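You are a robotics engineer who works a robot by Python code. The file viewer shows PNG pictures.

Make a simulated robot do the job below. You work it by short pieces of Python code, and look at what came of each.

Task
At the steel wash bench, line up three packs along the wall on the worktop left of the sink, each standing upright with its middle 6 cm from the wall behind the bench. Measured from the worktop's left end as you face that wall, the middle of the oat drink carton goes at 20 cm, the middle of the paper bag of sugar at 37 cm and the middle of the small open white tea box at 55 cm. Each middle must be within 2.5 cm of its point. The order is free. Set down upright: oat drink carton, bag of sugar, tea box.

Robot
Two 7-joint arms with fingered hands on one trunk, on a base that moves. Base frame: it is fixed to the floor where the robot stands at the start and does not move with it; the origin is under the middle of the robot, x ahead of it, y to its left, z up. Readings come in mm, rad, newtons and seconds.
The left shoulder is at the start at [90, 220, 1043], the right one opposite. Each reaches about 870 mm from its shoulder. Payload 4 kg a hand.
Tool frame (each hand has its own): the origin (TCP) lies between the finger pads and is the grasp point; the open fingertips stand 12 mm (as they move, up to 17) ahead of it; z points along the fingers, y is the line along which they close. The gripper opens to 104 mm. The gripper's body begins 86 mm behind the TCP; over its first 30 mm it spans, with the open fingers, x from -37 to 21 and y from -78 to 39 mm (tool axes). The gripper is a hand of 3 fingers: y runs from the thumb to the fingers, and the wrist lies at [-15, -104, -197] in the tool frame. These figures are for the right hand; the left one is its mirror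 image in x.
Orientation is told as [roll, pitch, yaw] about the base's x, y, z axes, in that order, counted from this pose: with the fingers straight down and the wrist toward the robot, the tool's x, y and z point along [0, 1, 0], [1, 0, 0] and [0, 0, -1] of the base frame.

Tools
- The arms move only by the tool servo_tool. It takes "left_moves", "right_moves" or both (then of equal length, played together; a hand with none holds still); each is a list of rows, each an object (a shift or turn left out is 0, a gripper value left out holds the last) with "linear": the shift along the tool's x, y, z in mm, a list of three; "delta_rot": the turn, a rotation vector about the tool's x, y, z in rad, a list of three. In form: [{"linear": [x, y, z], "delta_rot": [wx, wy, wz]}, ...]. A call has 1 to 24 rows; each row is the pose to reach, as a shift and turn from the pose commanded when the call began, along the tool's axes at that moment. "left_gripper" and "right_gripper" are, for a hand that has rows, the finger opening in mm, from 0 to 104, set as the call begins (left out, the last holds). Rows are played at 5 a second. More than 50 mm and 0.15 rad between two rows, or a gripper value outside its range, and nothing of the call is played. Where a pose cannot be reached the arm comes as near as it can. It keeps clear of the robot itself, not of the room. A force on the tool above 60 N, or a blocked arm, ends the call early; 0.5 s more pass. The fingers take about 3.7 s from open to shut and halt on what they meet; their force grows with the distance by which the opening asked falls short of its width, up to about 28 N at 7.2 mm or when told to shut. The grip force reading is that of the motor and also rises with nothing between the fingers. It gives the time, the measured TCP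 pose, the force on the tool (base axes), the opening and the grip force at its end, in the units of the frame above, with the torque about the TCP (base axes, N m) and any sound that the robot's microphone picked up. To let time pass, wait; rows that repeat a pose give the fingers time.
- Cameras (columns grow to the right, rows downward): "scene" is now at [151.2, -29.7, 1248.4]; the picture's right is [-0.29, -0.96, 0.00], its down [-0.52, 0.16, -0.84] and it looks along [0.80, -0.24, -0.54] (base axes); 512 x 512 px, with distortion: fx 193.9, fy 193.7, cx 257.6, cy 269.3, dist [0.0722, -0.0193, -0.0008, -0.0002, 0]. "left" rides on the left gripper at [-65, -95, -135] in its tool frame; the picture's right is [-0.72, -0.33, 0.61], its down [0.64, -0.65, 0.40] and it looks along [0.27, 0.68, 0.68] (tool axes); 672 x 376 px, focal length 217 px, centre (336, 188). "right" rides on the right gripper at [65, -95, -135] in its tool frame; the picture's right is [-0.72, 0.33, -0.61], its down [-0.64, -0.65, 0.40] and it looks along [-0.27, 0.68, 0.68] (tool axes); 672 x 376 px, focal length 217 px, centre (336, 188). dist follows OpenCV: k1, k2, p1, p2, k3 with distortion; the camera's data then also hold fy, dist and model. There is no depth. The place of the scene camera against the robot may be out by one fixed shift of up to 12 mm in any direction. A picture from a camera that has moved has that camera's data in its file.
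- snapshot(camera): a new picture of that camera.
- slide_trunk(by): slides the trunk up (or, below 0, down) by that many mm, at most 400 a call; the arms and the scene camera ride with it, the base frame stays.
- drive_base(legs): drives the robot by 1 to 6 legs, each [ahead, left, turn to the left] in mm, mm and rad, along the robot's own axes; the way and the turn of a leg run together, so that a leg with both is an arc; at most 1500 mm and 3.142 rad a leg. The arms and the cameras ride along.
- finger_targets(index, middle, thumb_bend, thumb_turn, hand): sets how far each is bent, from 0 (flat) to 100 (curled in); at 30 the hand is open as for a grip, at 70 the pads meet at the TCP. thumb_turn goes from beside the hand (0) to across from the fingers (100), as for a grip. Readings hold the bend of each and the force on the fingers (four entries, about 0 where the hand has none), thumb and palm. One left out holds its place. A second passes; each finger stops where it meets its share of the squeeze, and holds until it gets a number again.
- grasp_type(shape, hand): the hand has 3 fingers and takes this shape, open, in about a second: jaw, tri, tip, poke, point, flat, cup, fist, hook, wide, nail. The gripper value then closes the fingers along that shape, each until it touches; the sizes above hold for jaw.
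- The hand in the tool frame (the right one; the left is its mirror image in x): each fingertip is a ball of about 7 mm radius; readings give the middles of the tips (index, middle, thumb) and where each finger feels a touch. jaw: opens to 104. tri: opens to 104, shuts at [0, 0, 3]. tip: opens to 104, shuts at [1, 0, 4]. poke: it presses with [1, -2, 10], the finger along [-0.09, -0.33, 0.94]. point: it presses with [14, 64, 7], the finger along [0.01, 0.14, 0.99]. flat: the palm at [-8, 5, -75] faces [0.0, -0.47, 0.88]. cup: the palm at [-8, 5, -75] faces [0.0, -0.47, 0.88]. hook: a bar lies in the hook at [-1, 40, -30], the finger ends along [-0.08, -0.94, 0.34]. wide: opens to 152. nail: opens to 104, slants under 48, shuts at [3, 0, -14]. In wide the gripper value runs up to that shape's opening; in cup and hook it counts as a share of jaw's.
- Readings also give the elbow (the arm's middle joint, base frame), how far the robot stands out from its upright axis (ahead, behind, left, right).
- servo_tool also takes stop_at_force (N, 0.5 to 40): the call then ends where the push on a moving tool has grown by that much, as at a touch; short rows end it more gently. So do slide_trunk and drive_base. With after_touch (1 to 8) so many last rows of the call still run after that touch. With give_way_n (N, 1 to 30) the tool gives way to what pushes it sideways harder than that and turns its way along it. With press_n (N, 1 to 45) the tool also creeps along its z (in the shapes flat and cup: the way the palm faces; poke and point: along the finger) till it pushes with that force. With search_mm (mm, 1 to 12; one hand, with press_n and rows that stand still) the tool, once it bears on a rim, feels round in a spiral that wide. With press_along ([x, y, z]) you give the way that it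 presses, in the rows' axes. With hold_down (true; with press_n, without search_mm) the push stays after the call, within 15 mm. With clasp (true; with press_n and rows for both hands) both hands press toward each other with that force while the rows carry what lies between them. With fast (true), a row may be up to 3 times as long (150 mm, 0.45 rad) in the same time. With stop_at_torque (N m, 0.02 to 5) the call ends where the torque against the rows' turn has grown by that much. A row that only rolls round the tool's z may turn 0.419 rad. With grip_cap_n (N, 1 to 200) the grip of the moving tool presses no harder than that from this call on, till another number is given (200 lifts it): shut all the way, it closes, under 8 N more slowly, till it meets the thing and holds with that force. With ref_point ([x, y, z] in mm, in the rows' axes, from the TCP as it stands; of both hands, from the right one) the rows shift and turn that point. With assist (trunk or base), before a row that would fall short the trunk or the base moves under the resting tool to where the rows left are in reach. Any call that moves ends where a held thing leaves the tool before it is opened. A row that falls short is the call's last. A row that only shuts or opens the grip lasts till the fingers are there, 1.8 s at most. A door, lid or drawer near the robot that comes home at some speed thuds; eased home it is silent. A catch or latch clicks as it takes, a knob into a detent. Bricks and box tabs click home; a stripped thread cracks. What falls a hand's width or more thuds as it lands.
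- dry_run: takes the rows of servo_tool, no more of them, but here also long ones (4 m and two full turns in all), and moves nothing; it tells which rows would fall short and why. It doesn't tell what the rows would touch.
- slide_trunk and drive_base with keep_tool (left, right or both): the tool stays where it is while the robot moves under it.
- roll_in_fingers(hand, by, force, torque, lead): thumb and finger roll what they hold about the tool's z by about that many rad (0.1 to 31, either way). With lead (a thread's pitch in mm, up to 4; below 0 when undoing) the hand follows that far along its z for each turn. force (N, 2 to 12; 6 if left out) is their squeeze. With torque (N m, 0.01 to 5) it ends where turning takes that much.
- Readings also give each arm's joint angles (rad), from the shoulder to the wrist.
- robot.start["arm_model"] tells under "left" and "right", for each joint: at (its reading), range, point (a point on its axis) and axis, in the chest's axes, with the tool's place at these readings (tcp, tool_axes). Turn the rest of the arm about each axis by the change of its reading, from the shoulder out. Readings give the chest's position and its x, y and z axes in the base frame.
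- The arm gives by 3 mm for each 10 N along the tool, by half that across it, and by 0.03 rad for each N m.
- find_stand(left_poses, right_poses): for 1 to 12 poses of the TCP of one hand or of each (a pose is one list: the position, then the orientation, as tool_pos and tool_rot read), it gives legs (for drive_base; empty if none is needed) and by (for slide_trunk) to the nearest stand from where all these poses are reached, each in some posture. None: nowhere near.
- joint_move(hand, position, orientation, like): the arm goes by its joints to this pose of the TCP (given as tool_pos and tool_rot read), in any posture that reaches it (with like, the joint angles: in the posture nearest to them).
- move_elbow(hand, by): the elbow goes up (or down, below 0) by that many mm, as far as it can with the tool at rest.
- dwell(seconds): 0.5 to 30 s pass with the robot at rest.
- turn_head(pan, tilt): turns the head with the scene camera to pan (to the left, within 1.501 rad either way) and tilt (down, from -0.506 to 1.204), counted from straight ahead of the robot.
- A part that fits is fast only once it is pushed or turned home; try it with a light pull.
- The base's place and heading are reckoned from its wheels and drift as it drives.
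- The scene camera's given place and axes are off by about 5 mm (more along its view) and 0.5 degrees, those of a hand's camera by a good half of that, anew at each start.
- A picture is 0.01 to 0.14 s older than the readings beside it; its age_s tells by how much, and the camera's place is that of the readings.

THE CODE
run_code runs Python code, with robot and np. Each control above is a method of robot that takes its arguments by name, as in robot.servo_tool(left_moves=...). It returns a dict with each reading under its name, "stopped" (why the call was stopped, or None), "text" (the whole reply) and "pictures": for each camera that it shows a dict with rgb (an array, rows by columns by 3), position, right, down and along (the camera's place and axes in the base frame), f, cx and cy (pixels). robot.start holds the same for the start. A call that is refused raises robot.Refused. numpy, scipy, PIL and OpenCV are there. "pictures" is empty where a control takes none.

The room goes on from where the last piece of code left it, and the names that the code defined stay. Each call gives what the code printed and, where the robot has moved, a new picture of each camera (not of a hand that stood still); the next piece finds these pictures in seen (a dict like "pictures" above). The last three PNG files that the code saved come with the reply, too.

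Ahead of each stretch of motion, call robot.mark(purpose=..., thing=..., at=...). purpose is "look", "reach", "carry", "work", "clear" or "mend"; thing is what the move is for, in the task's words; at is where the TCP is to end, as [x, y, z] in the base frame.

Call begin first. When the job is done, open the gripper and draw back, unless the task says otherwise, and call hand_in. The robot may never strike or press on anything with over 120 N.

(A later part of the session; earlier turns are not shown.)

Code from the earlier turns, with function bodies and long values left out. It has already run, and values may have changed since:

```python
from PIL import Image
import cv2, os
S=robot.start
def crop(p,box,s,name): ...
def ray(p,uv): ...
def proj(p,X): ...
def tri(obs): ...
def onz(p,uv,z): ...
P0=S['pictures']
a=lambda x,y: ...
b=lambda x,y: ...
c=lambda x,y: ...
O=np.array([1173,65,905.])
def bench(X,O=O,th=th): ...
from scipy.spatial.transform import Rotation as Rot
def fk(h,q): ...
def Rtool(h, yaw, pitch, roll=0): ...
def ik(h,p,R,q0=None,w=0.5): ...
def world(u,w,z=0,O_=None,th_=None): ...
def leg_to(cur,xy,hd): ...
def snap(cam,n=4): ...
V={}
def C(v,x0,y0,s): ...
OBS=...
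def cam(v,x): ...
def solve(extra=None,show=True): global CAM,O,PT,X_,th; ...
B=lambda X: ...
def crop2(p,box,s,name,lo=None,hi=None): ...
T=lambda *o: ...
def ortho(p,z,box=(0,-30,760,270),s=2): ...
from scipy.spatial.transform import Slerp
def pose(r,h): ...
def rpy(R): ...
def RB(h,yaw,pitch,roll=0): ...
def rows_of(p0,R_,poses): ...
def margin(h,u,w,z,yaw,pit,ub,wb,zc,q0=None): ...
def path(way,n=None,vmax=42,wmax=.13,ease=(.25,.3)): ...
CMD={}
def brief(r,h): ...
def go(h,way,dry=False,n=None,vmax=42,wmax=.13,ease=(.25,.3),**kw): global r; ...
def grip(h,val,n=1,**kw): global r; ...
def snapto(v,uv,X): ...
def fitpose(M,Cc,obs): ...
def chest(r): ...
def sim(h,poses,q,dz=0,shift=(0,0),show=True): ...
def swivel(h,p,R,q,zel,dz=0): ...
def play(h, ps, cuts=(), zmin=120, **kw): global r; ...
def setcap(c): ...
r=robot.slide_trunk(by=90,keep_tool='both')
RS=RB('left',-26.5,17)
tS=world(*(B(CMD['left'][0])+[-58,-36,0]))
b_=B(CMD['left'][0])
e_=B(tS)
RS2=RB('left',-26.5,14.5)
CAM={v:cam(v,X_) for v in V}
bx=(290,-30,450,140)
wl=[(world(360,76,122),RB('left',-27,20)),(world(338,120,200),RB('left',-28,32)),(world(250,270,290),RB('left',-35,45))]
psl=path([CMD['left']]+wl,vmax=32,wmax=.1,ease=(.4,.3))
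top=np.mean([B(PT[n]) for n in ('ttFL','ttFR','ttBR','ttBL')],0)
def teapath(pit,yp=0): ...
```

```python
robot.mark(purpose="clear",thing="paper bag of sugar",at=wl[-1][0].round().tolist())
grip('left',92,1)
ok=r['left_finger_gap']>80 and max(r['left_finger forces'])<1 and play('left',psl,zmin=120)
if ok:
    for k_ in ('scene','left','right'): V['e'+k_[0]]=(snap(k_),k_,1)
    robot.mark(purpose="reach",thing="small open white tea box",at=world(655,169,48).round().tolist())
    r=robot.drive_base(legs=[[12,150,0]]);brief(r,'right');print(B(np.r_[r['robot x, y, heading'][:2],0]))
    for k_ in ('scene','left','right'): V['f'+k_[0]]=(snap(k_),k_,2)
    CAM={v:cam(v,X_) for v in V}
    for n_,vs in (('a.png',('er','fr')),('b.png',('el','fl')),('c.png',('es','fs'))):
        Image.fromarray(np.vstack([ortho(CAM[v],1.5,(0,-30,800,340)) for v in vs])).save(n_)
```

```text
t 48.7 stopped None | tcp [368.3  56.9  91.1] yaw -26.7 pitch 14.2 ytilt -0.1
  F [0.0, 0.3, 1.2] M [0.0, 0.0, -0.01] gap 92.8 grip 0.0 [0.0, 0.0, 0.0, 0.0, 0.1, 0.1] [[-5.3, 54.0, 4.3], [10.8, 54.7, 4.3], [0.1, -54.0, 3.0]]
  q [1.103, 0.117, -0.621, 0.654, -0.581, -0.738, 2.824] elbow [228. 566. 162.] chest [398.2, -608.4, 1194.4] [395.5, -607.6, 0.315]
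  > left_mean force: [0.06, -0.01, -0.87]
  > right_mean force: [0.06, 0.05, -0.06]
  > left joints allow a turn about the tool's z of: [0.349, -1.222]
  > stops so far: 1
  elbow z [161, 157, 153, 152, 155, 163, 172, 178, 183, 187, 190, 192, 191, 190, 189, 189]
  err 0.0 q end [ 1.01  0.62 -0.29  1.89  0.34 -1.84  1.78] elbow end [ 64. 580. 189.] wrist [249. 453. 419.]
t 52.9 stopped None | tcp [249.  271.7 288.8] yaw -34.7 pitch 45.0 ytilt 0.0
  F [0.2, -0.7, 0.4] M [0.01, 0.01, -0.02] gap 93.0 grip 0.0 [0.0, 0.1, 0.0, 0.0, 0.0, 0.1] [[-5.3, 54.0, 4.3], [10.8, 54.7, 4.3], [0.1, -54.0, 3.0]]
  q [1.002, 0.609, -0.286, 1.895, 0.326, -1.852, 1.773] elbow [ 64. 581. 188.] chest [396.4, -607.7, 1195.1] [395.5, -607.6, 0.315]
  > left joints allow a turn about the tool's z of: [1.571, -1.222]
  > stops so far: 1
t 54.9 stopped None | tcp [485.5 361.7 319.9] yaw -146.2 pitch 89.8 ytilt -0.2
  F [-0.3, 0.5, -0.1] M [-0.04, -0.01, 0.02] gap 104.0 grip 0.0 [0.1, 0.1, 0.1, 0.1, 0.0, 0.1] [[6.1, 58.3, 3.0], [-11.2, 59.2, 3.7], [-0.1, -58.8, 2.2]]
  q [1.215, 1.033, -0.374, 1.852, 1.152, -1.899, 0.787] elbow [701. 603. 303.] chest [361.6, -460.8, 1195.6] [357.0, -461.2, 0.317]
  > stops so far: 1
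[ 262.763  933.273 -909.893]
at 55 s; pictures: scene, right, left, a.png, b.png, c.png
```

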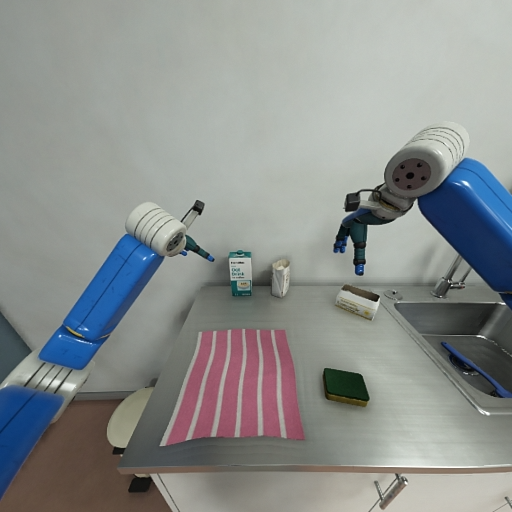

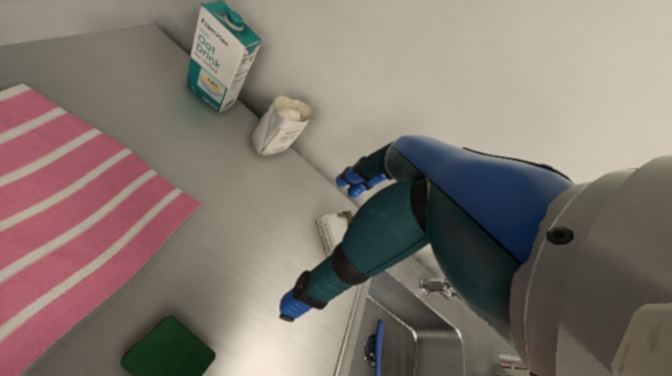

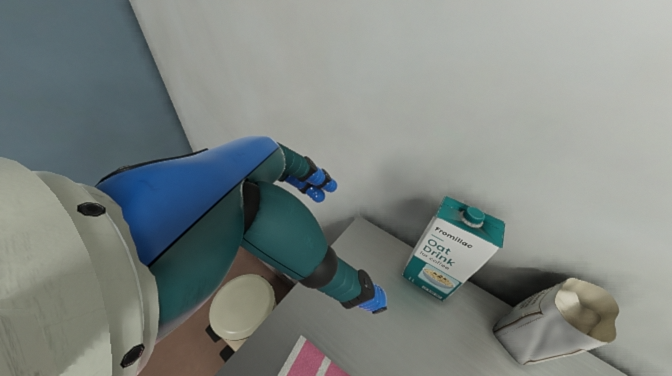

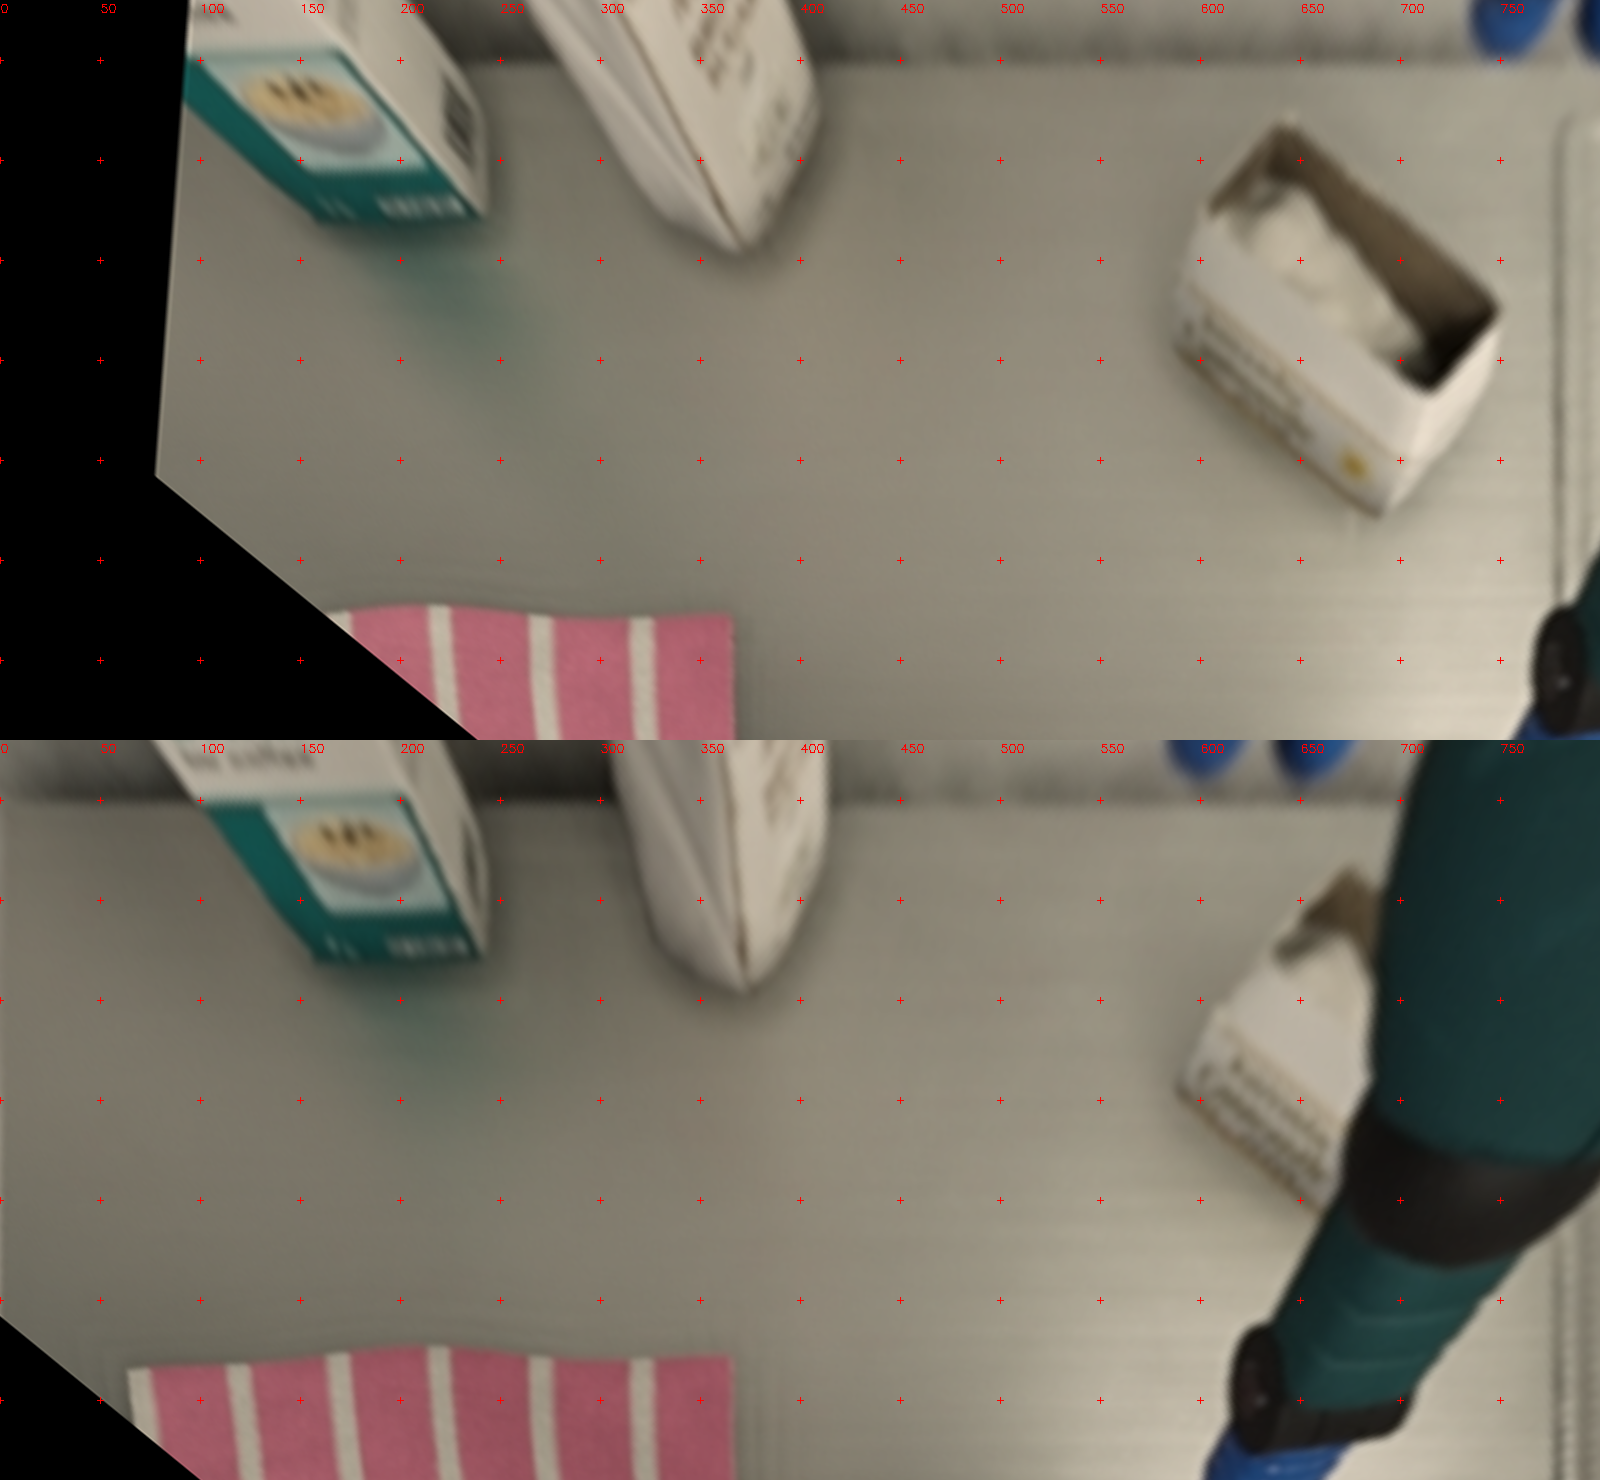

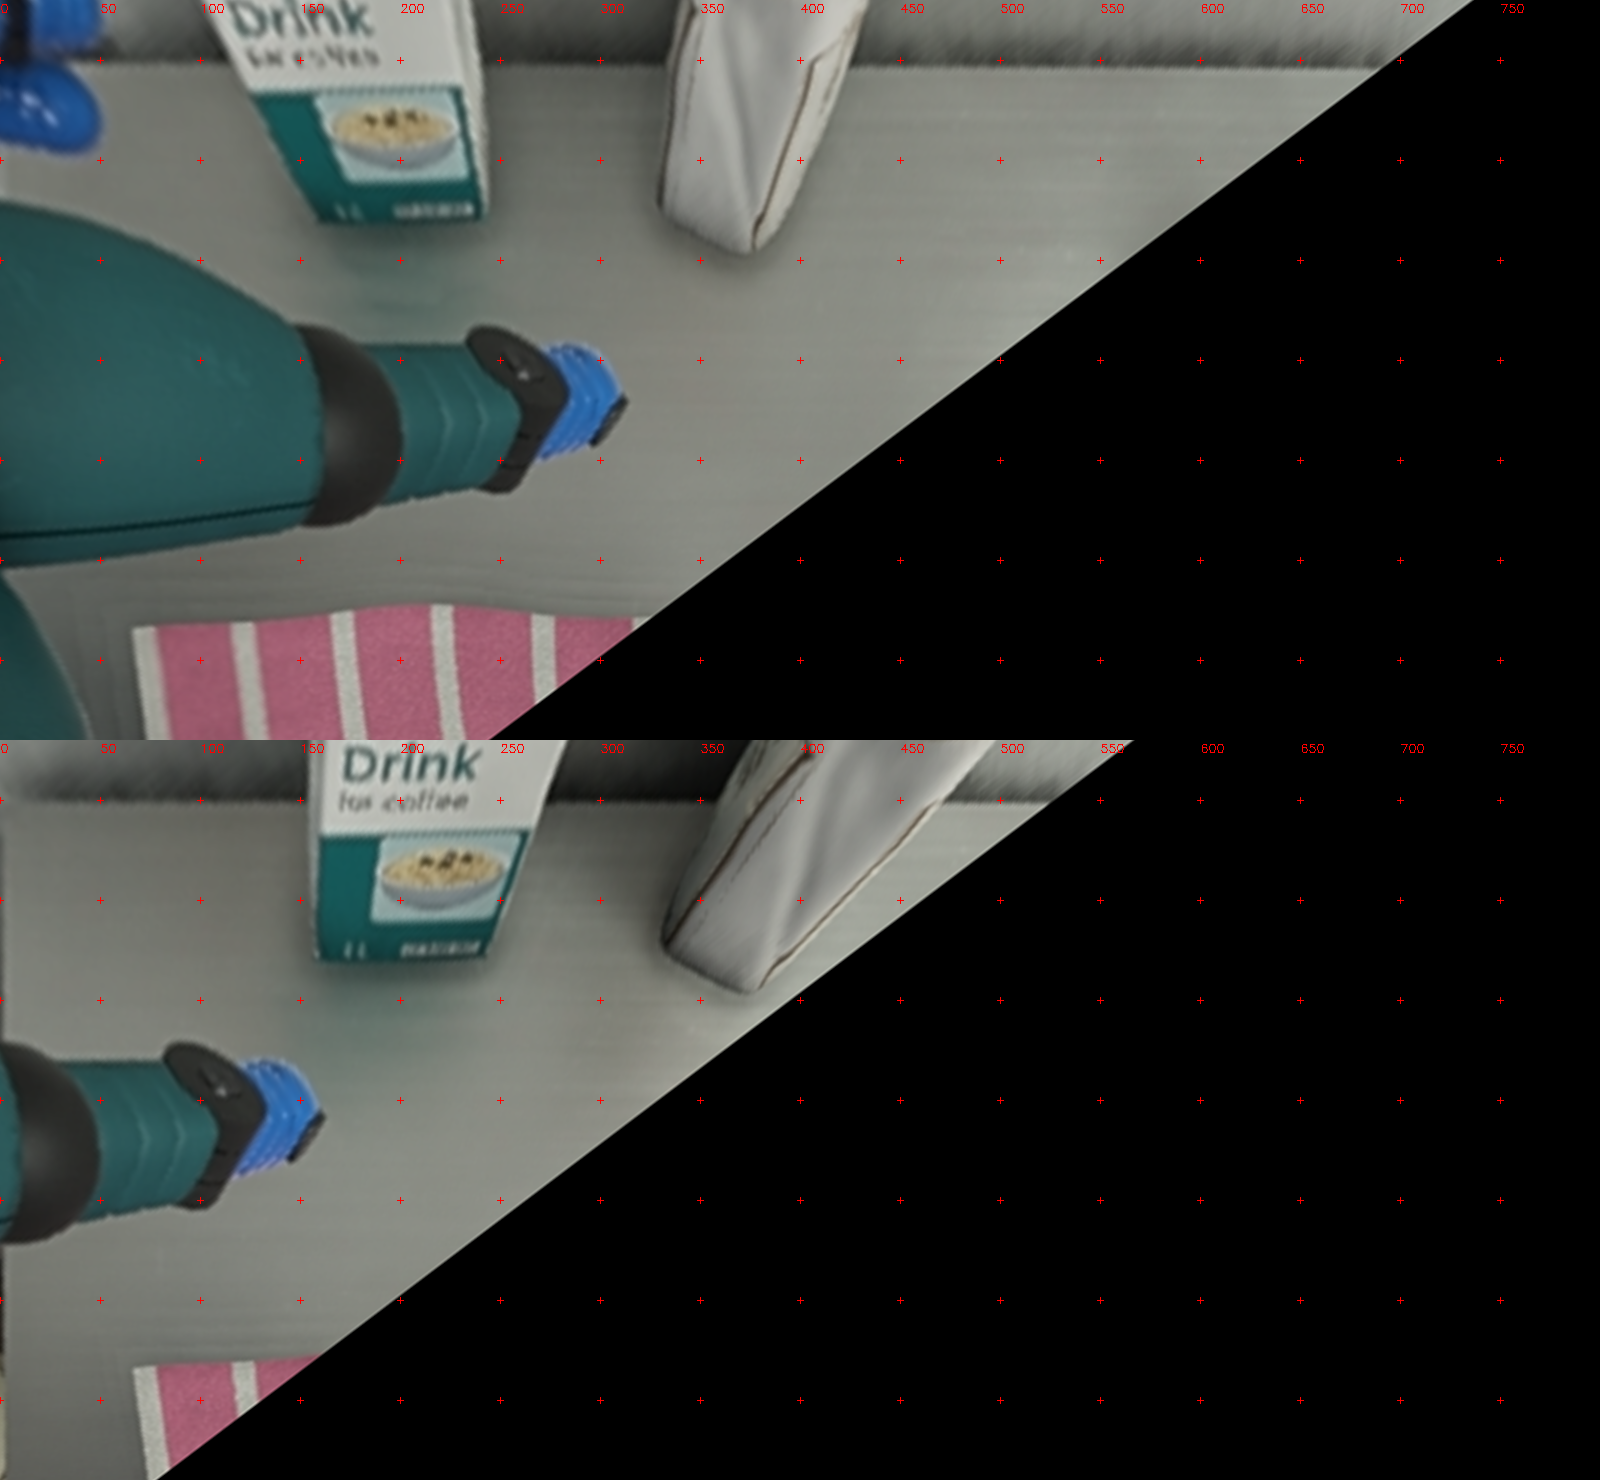

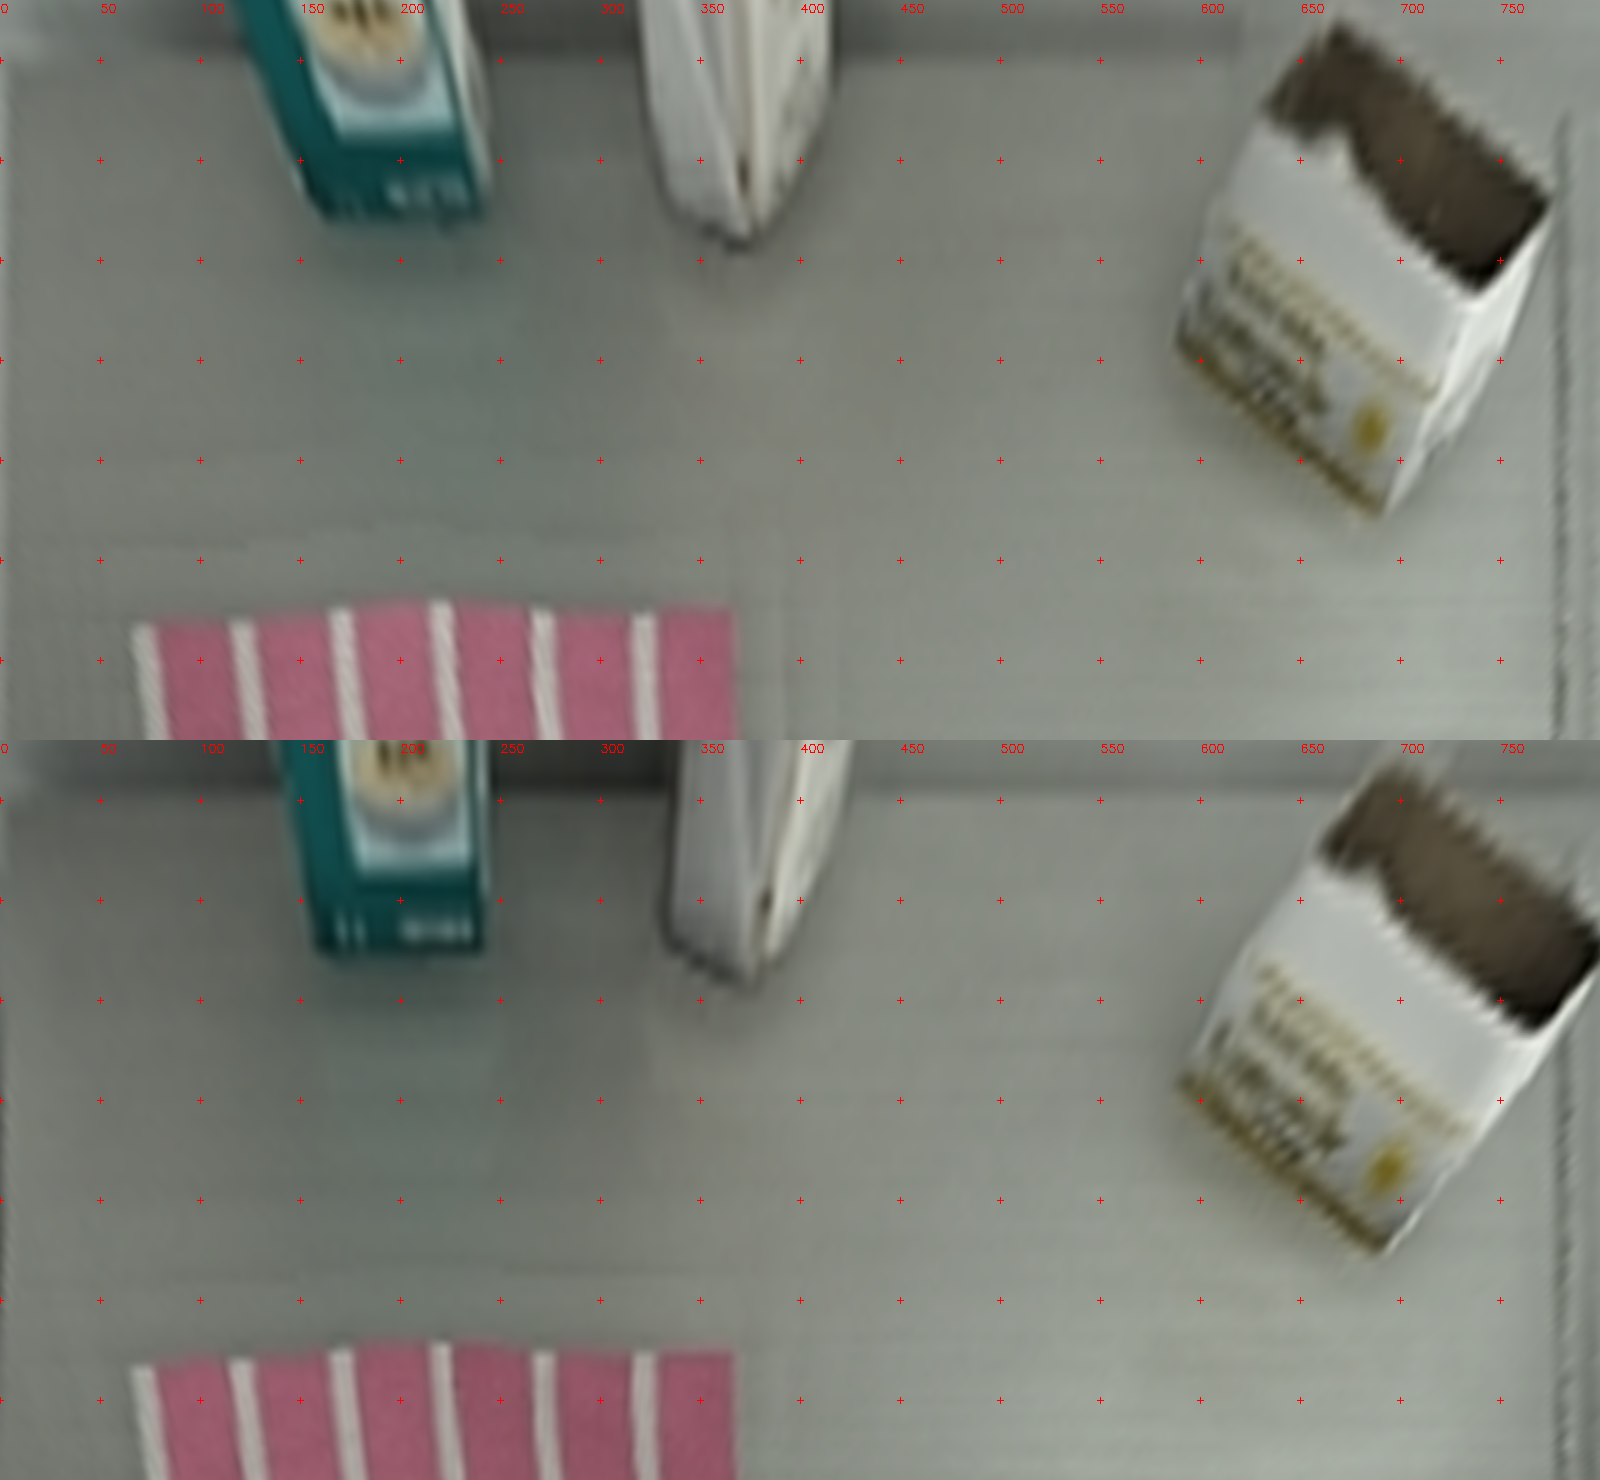

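```python
CMD['right']=pose(r,'right');setcap(2.95)
RT=RB('right',-39,29);GT=world(657,167,48);RP=RB('right',0,29);Rpre=RB('right',-39,36)
Rm=Slerp([0,1],Rot.from_matrix([CMD['right'][1],Rpre]))
pa=path([CMD['right'],(world(585,250,240),Rm(.6).as_matrix()),(world(642,186,135),Rpre)],wmax=.14,ease=(.15,.2));print(len(pa))
pb=path([pa[-1],(GT,RT)],n=4);pc=path([(GT,RT),(world(605,115,72),RB('right',-18,29)),(world(550,50,48),RP)],n=7)
o_=sim('right',pa+pb+pc,r['right_joint angles']);print(np.array([o[0] for o in o_])[::3].round(2))
d=robot.dry_run(right_moves=rows_of(*CMD['right'],pa[1::2]+pb+pc));print(d['text'])
if d['text'].startswith('every row') and len(pa)<=24 and min(o[2][2] for o in o_)>130:
    robot.mark(purpose="reach",thing="small open white tea box",at=GT.round().tolist())
    r=robot.grasp_type(shape='wide',hand='right');brief(r,'right')
    play('right',pa,zmin=130)
    for k_ in ('scene','right'): V['g'+k_[0]]=(snap(k_),k_,2)
    crop(V['gr'][0],(140,100,440,376),4,'a.png')
```

```text
21
  elbow z [302, 299, 294, 287, 280, 273, 265, 257, 249, 241, 233, 225, 217, 210, 203, 196, 192, 191, 192, 193, 194, 188, 178, 172, 171, 169, 167, 167, 170, 175, 185, 191]
  err 0.0 q end [ 1.16  0.32 -0.75  0.47 -0.21 -0.97  2.71] elbow end [504. 540. 191.] wrist [446. 230. 130.]
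[[ 1.21  1.03 -0.38  1.85  1.13 -1.89  0.8 ]
 [ 1.13  1.06 -0.39  1.9   0.93 -1.84  1.04]
 [ 1.06  1.04 -0.44  1.93  0.65 -1.84  1.36]
 [ 1.01  0.97 -0.52  1.87  0.36 -1.88  1.68]
 [ 1.01  0.85 -0.59  1.71  0.11 -1.95  1.99]
 [ 1.02  0.7  -0.63  1.43 -0.07 -1.98  2.31]
 [ 1.07  0.54 -0.61  1.07 -0.17 -1.94  2.62]
 [ 1.08  0.49 -0.61  0.93 -0.2  -1.88  2.73]
 [ 1.06  0.39 -0.66  0.66 -0.27 -1.66  2.93]
 [ 1.03  0.45 -0.69  0.85 -0.23 -1.52  2.79]
 [ 1.13  0.36 -0.74  0.57 -0.21 -1.05  2.71]]
every row is in reach
right fingertips at the last pose, as now bent (base frame): [[1308.0, -516.0, 963.0], [1301.0, -519.0, 947.0], [1268.0, -406.0, 958.0]]
t 55.8 stopped None | tcp [488.  362.  318.8] yaw 161.6 pitch 89.8 ytilt -0.2
  F [0.5, -0.2, -0.3] M [-0.02, -0.04, -0.04] gap 150.9 grip 0.1 [0.0, 0.1, 0.0, 0.1, 0.0, 0.0] [[6.1, 82.0, -14.0], [-10.4, 80.7, -12.8], [-0.6, -82.8, -14.5]]
  q [1.215, 1.035, -0.374, 1.852, 1.152, -1.897, 0.787] elbow [699. 604. 305.] chest [361.0, -462.4, 1196.0] [355.3, -460.2, 0.311]
  > stops so far: 1
  elbow z [302, 299, 294, 287, 281, 273, 266, 258, 250, 241, 233, 226, 218, 210, 203, 197, 193, 191, 192, 194, 195]
  err 0.0 q end [ 1.1   0.5  -0.6   0.95 -0.18 -1.92  2.69] elbow end [566. 550. 196.] wrist [455. 251. 239.]
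t 61.1 stopped None | tcp [642.  187.3 135.6] yaw -39.1 pitch 36.3 ytilt -0.1
  F [-0.3, -0.5, -0.4] M [0.0, 0.01, -0.01] gap 152.2 grip 0.0 [0.0, 0.0, 0.1, 0.1, 0.1, 0.0] [[5.6, 81.4, -15.4], [-10.6, 82.9, -12.9], [-0.6, -84.1, -14.6]]
  q [1.11, 0.539, -0.668, 0.991, -0.098, -1.944, 2.728] elbow [577. 554. 205.] chest [362.0, -461.9, 1198.3] [355.3, -460.2, 0.311]
  > right joints allow a turn about the tool's z of: [0.698, -3.316]
  > stops so far: 1
at 61 s; pictures: scene, right, a.png
```

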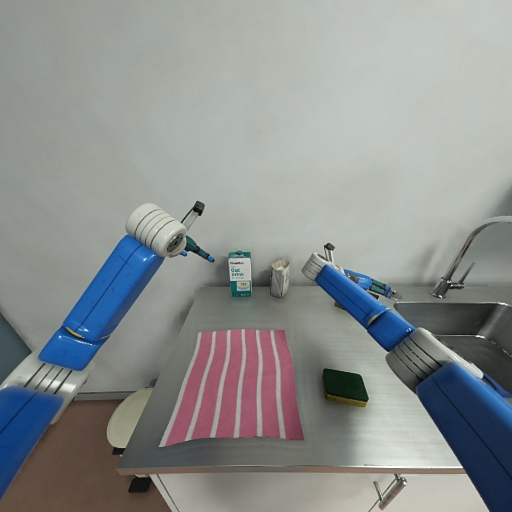

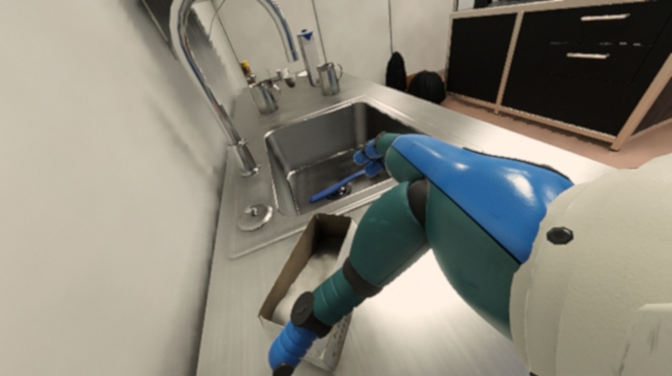

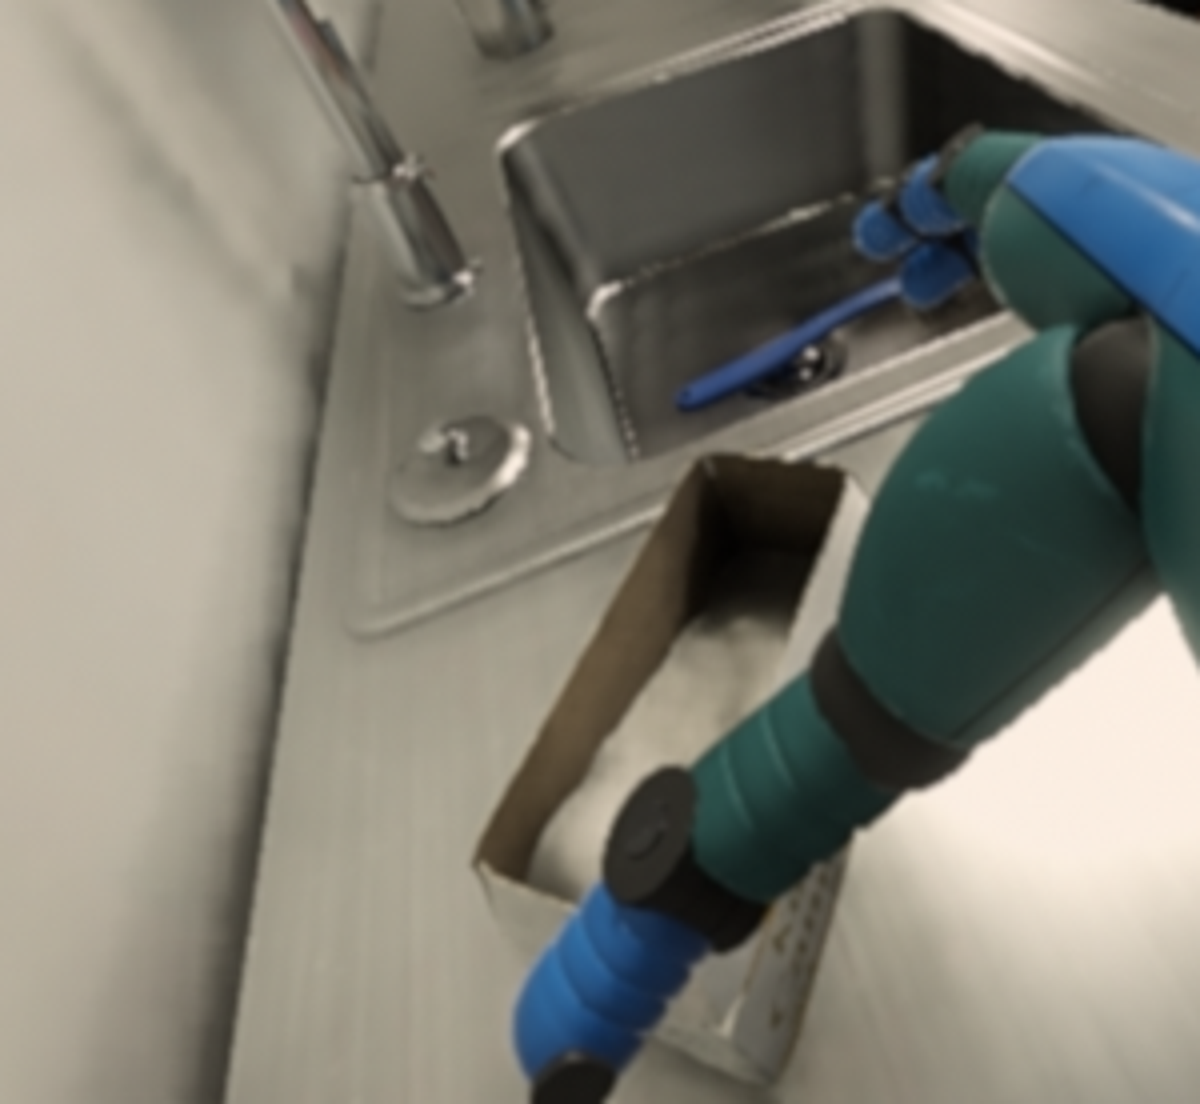

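```python
CAM={v:cam(v,X_) for v in V};gr=C('gr',140,100,4)
TT={}
for n,o in dict(ttBR=gr(706,455),ttFR=gr(847,468),ttBL=gr(472,863),tbFL=gr(772,1086)).items():
    X,e=tri([(CAM[v],uv) for v,uv in OBS[n]+[o] if v[0]!='0']);TT[n]=X;print(n,B(X).round(1),B(PT[n]).round(1),e)
TT['tbFR']=PT['tbFR'];TT['ttFL']=PT['ttFL']
Rh=RB('right',-39,0)
for n,X in TT.items(): print(n,(Rh.T@(X-GT)).round(1))
print('left bottom edge',[(Rh.T@(onz(CAM['gr'],gr(*q)[1],O[2]+1)-GT)).round(1) for q in [(772,1086),(660,1036)]])
bx=(560,70,760,260)
Image.fromarray(np.vstack([np.hstack([ortho(CAM[v],z,bx) for v in ('1r','er','gr','1s')]) for z in (1,45,83)])).save('a.png')
```

```text
ttBR [720.  185.   82.4] [718.1 187.1  82.8] [array([-0.3, -0. ]), array([ 1.7, -0.3]), array([0.7, 0.3]), array([2.6, 2.6])]
ttFR [690.7 220.3  82.3] [689.6 219.9  80. ] [array([ 0.4, -0.5]), array([1.4, 0. ]), array([0.7, 0.3]), array([2.9, 4.1])]
ttBL [628.5 107.1  83.2] [626.3 112.1  85.1] [array([0.1, 0.1]), array([ 1.6, -0. ]), array([ 0.7, -0.3]), array([4.1, 4.3])]
tbFL [589.3 142.3  -0.7] [587.7 144.6   0.9] [array([0.8, 0.2]), array([ 1. , -0.1]), array([-0.1, -0. ]), array([ 0.5, -0.1]), array([3.1, 5.9])]
ttBR [34.4 60.3 25.7]
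ttFR [ 34.3  59.8 -20.2]
ttBL [ 35.2 -59.8  28.6]
tbFL [-48.7 -68.1 -23.4]
tbFR [-46.3  65.  -27.9]
ttFL [ 35.3 -59.6 -23.1]
left bottom edge [array([-47. , -65. , -19.4]), array([-47. , -64.5,  12.7])]
at 61 s; pictures: a.png
```

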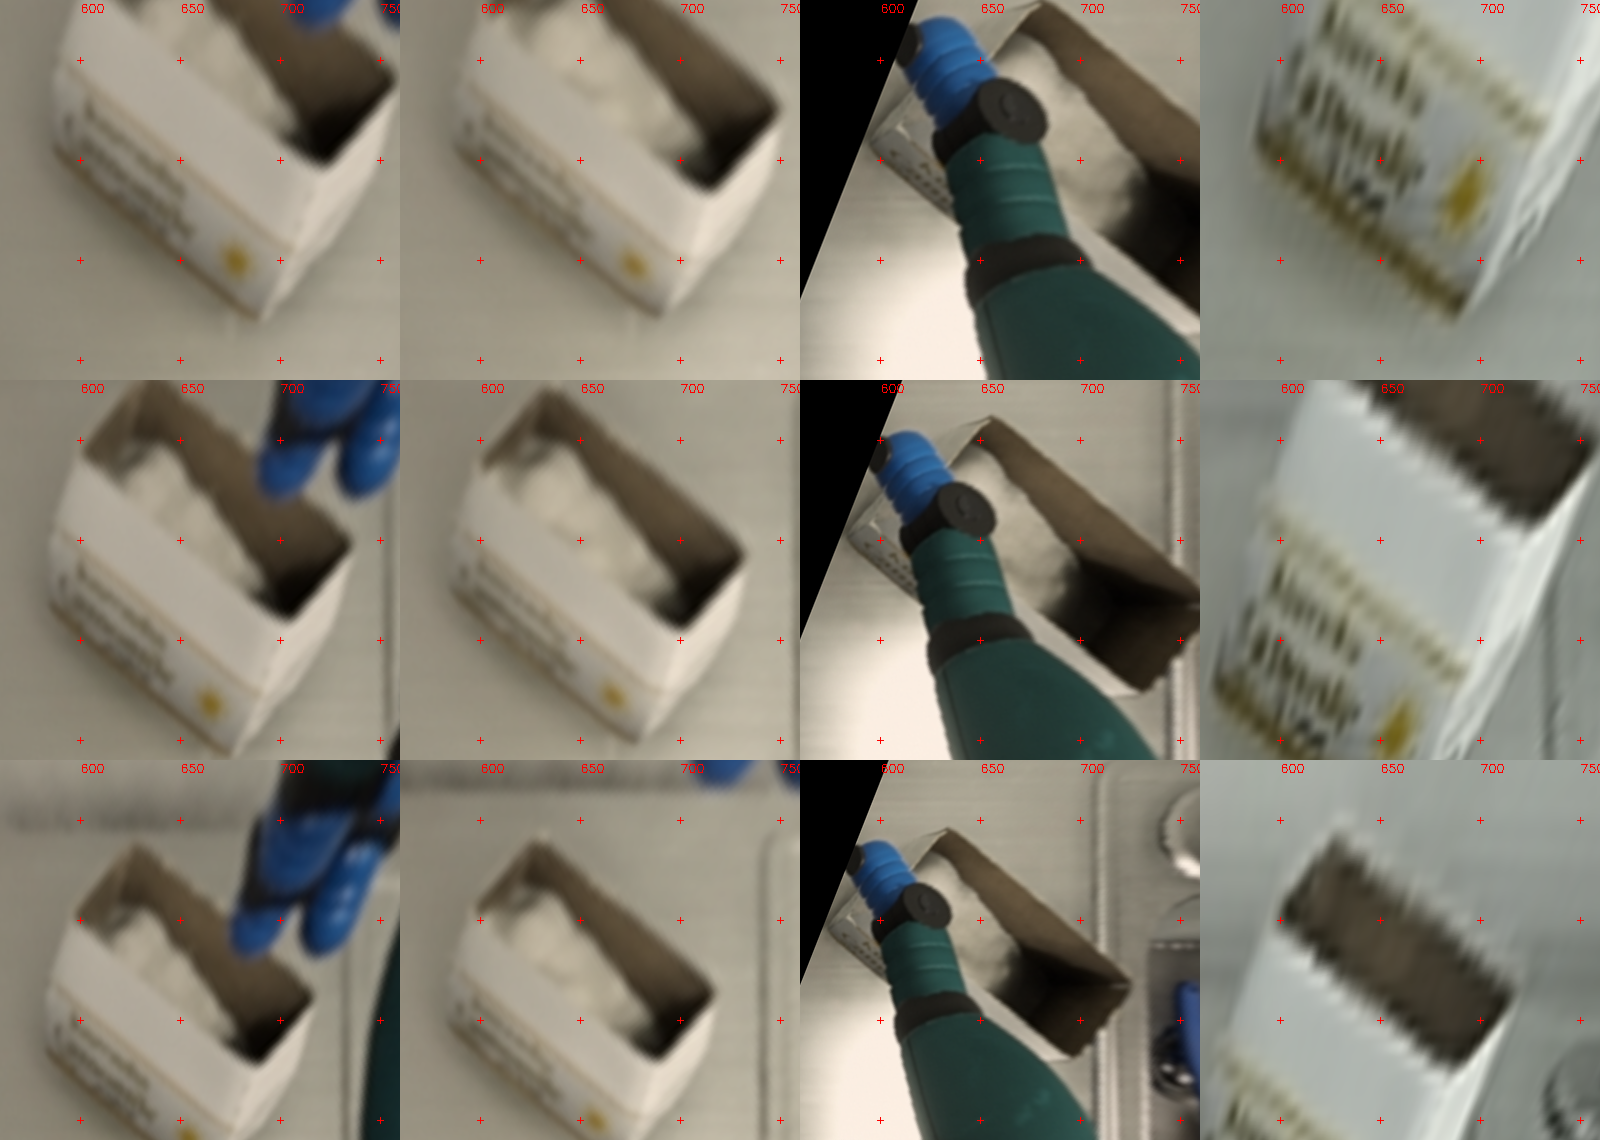

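```python
V['gl']=(snap('left'),'left',2);CAM['gl']=cam('gl',X_)
pr,Rr=pose(r,'right')
def toolplane(p,pp,RR,x,s=3):
    yy,zz=np.meshgrid(np.arange(-110,110,1/s),np.arange(30,-130,-1/s))
    X=pp+np.stack([0*yy+x,yy,zz],-1)@RR.T
    m=proj(p,X.reshape(-1,3)).reshape(*yy.shape,2).astype(np.float32)-.5
    im=cv2.remap(p['rgb'],m[...,0],m[...,1],cv2.INTER_CUBIC).copy()
    for y in range(-100,110,20):
        for z in range(-120,30,20): cv2.drawMarker(im,(int((y+110)*s),int((30-z)*s)),(255,255,0) if y==0 or z==0 else (255,0,0),cv2.MARKER_CROSS,6)
    return im
Image.fromarray(np.vstack([np.hstack([toolplane(CAM[v],pr,Rr,x) for v in ('gr','gs')]) for x in (0,7)])).save('a.png')
Image.fromarray(V['gl'][0]['rgb']).save('b.png')
Image.fromarray(np.hstack([ortho(CAM[v],1,(640,-30,900,260)) for v in ('er','gr','gs')])).save('c.png')
print(((proj(CAM['gr'],pr+np.array(r['right_fingertips'])@Rr.T)-[140,100])*4).round())
```

```text
[[ 895.  245.]
 [ 933.  289.]
 [ 596. 1053.]]
at 61 s; pictures: a.png, b.png, c.png
```

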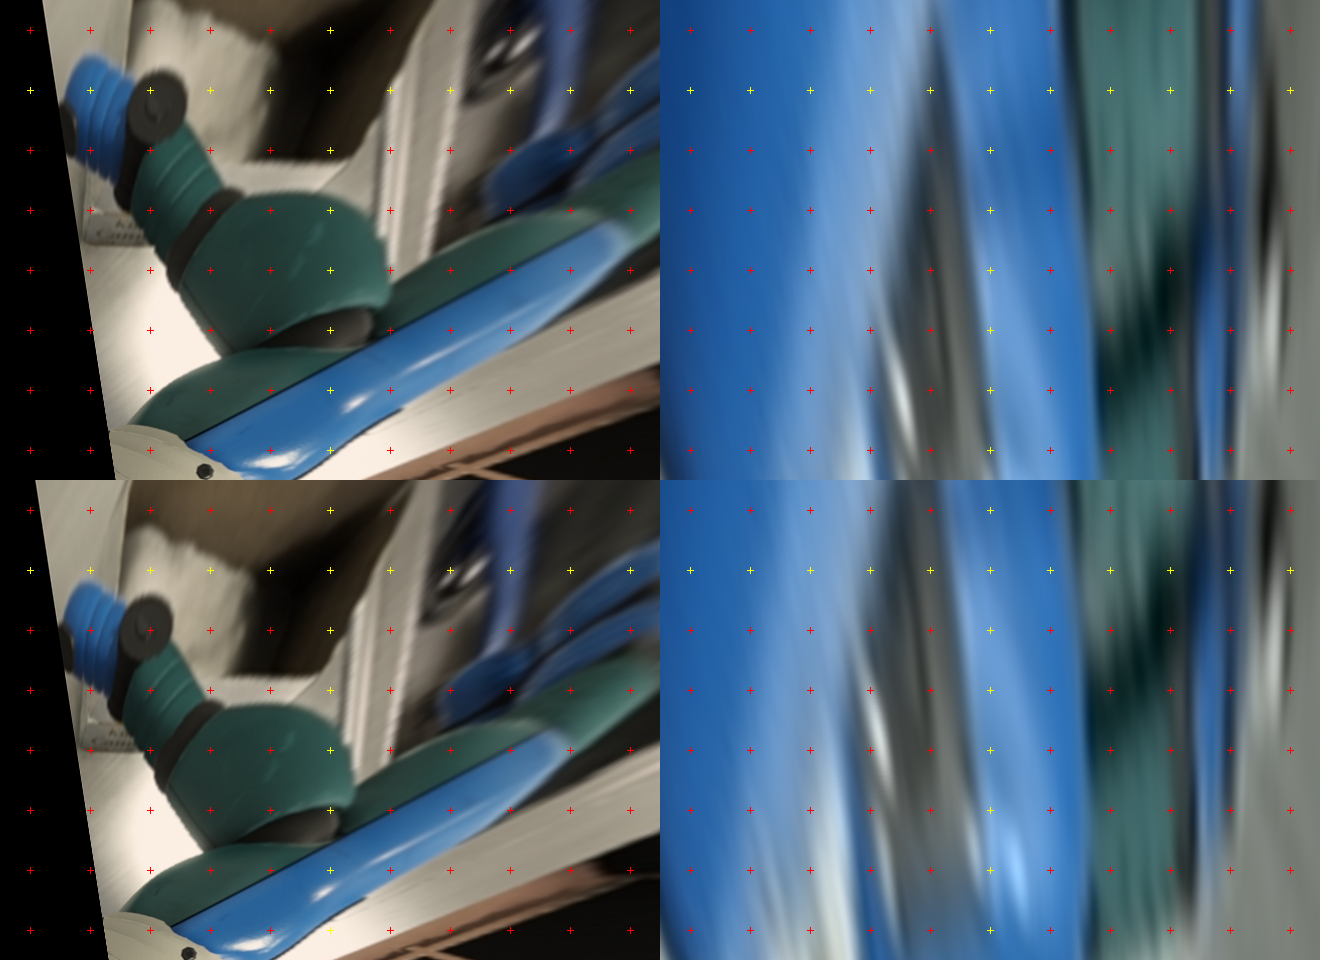

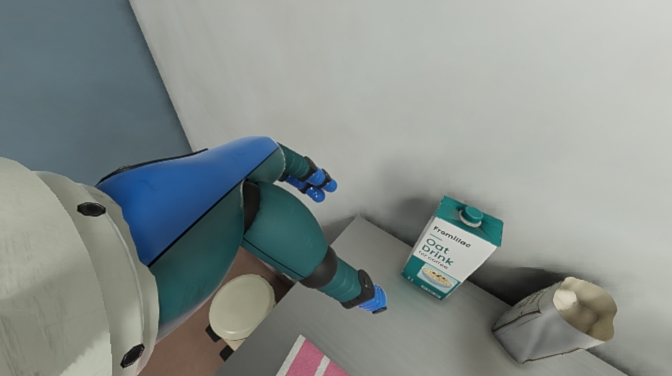

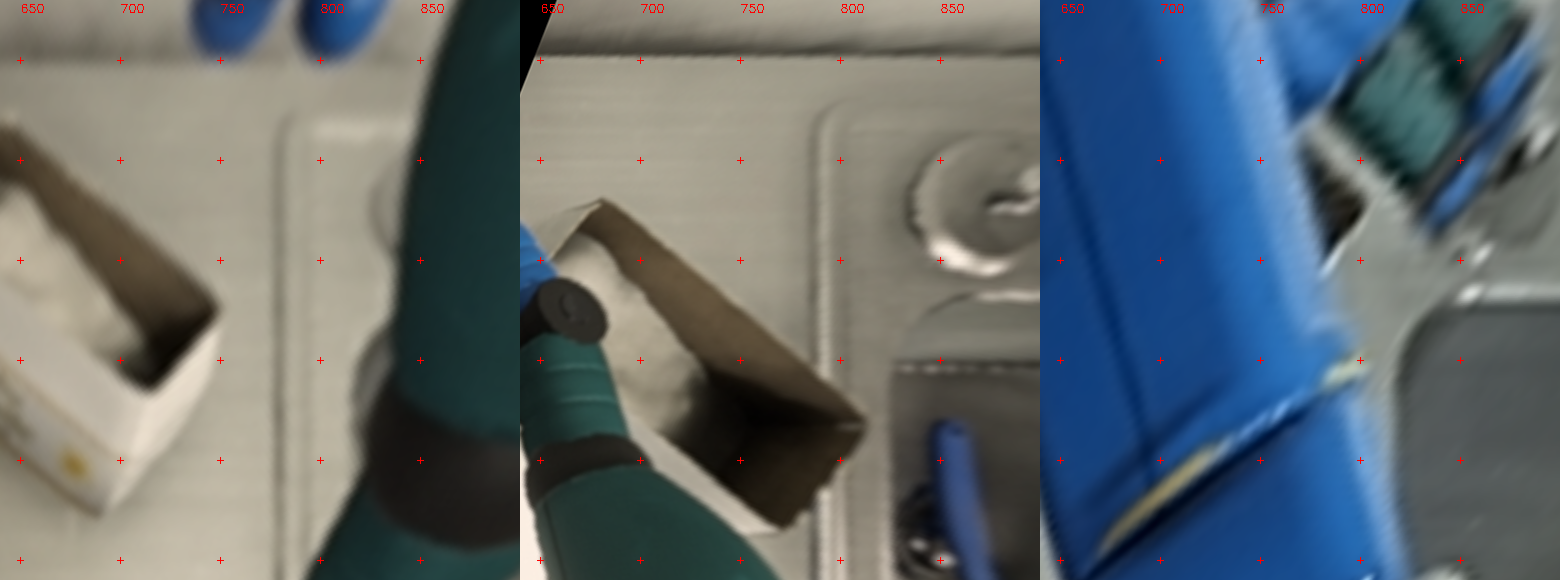

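```python
def camtool(v,h):
    # tool pose from a hand camera's given pose
    p=V[v][0];Rc=np.stack([p['right'],p['down'],p['along']],1)
    p0,R0_=pose(S,h);q=P0[h];Rc0=np.stack([q['right'],q['down'],q['along']],1)
    R=Rc@Rc0.T@R0_;return p['position']-R@R0_.T@(q['position']-p0),R
l9=C('9l',270,200,6);r9=C('9r',60,0,4);lc=C('cl',210,100,4);rc=C('cr',60,0,4)
for n,o,v in [('IP disc open',[l9(585,515),r9(727,330)],'9l'),('IP mid open',[l9(545,565),r9(718,341)],'9l'),('MCP open',[l9(315,410),r9(650,287)],'9l'),('IP disc 54',[lc(590,680),rc(688,317)],'cl'),('MCP 54',[lc(435,690),rc(627,307)],'cl')]:
    X,e=tri([(CAM[a_],uv) for a_,uv in o]);p_,R_=camtool(v,'left');print(n,(R_.T@(X-p_)).round(1),e)
def onx(v,h,uv,x):
    p_,R_=camtool(v,h);o,d=ray(CAM[v],uv);o=R_.T@(o-p_);d=R_.T@d;return (o+d*(x-o[0])/d[0]).round(1)
for x in (10,13,16): print('wide IP disc',onx('gr','right',gr(648,835)[1],x),'open',onx('9l','left',l9(585,515)[1],-x),'54',onx('cl','left',lc(590,680)[1],-x))
Image.fromarray(np.hstack([toolplane(CAM['9r'],*camtool('9l','left'),-3),toolplane(CAM['cr'],*camtool('cl','left'),-3)])).save('a.png')
Image.fromarray(np.hstack([toolplane(CAM['1s'],*camtool('1l','left'),-3),toolplane(CAM['1s'],*camtool('1r','right'),3)])).save('b.png')
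```

```text
IP disc open [-13.6 -54.2 -26.6] [array([-1. ,  0.4]), array([ 0.4, -0.1])]
IP mid open [ -8.3 -55.9 -27.2] [array([-1.4,  0.4]), array([ 0.5, -0.1])]
MCP open [ -9.1 -46.4 -56.2] [array([-4. , -0.1]), array([1.4, 0.1])]
IP disc 54 [ -9.3 -41.9 -21. ] [array([-0.5,  0.7]), array([ 0.1, -0.2])]
MCP 54 [ -9.8 -49.6 -58.7] [array([-1. ,  0.6]), array([ 0.2, -0.2])]
wide IP disc [ 10.  -64.8 -26.4] open [-10.  -51.1 -17.7] 54 [-10.  -42.  -21.5]
wide IP disc [ 13.  -66.4 -32.3] open [-13.  -53.4 -24. ] 54 [-13.  -44.8 -27.6]
wide IP disc [ 16.  -67.9 -38.1] open [-16.  -55.7 -30.4] 54 [-16.  -47.6 -33.8]
at 61 s; pictures: a.png, b.png
```

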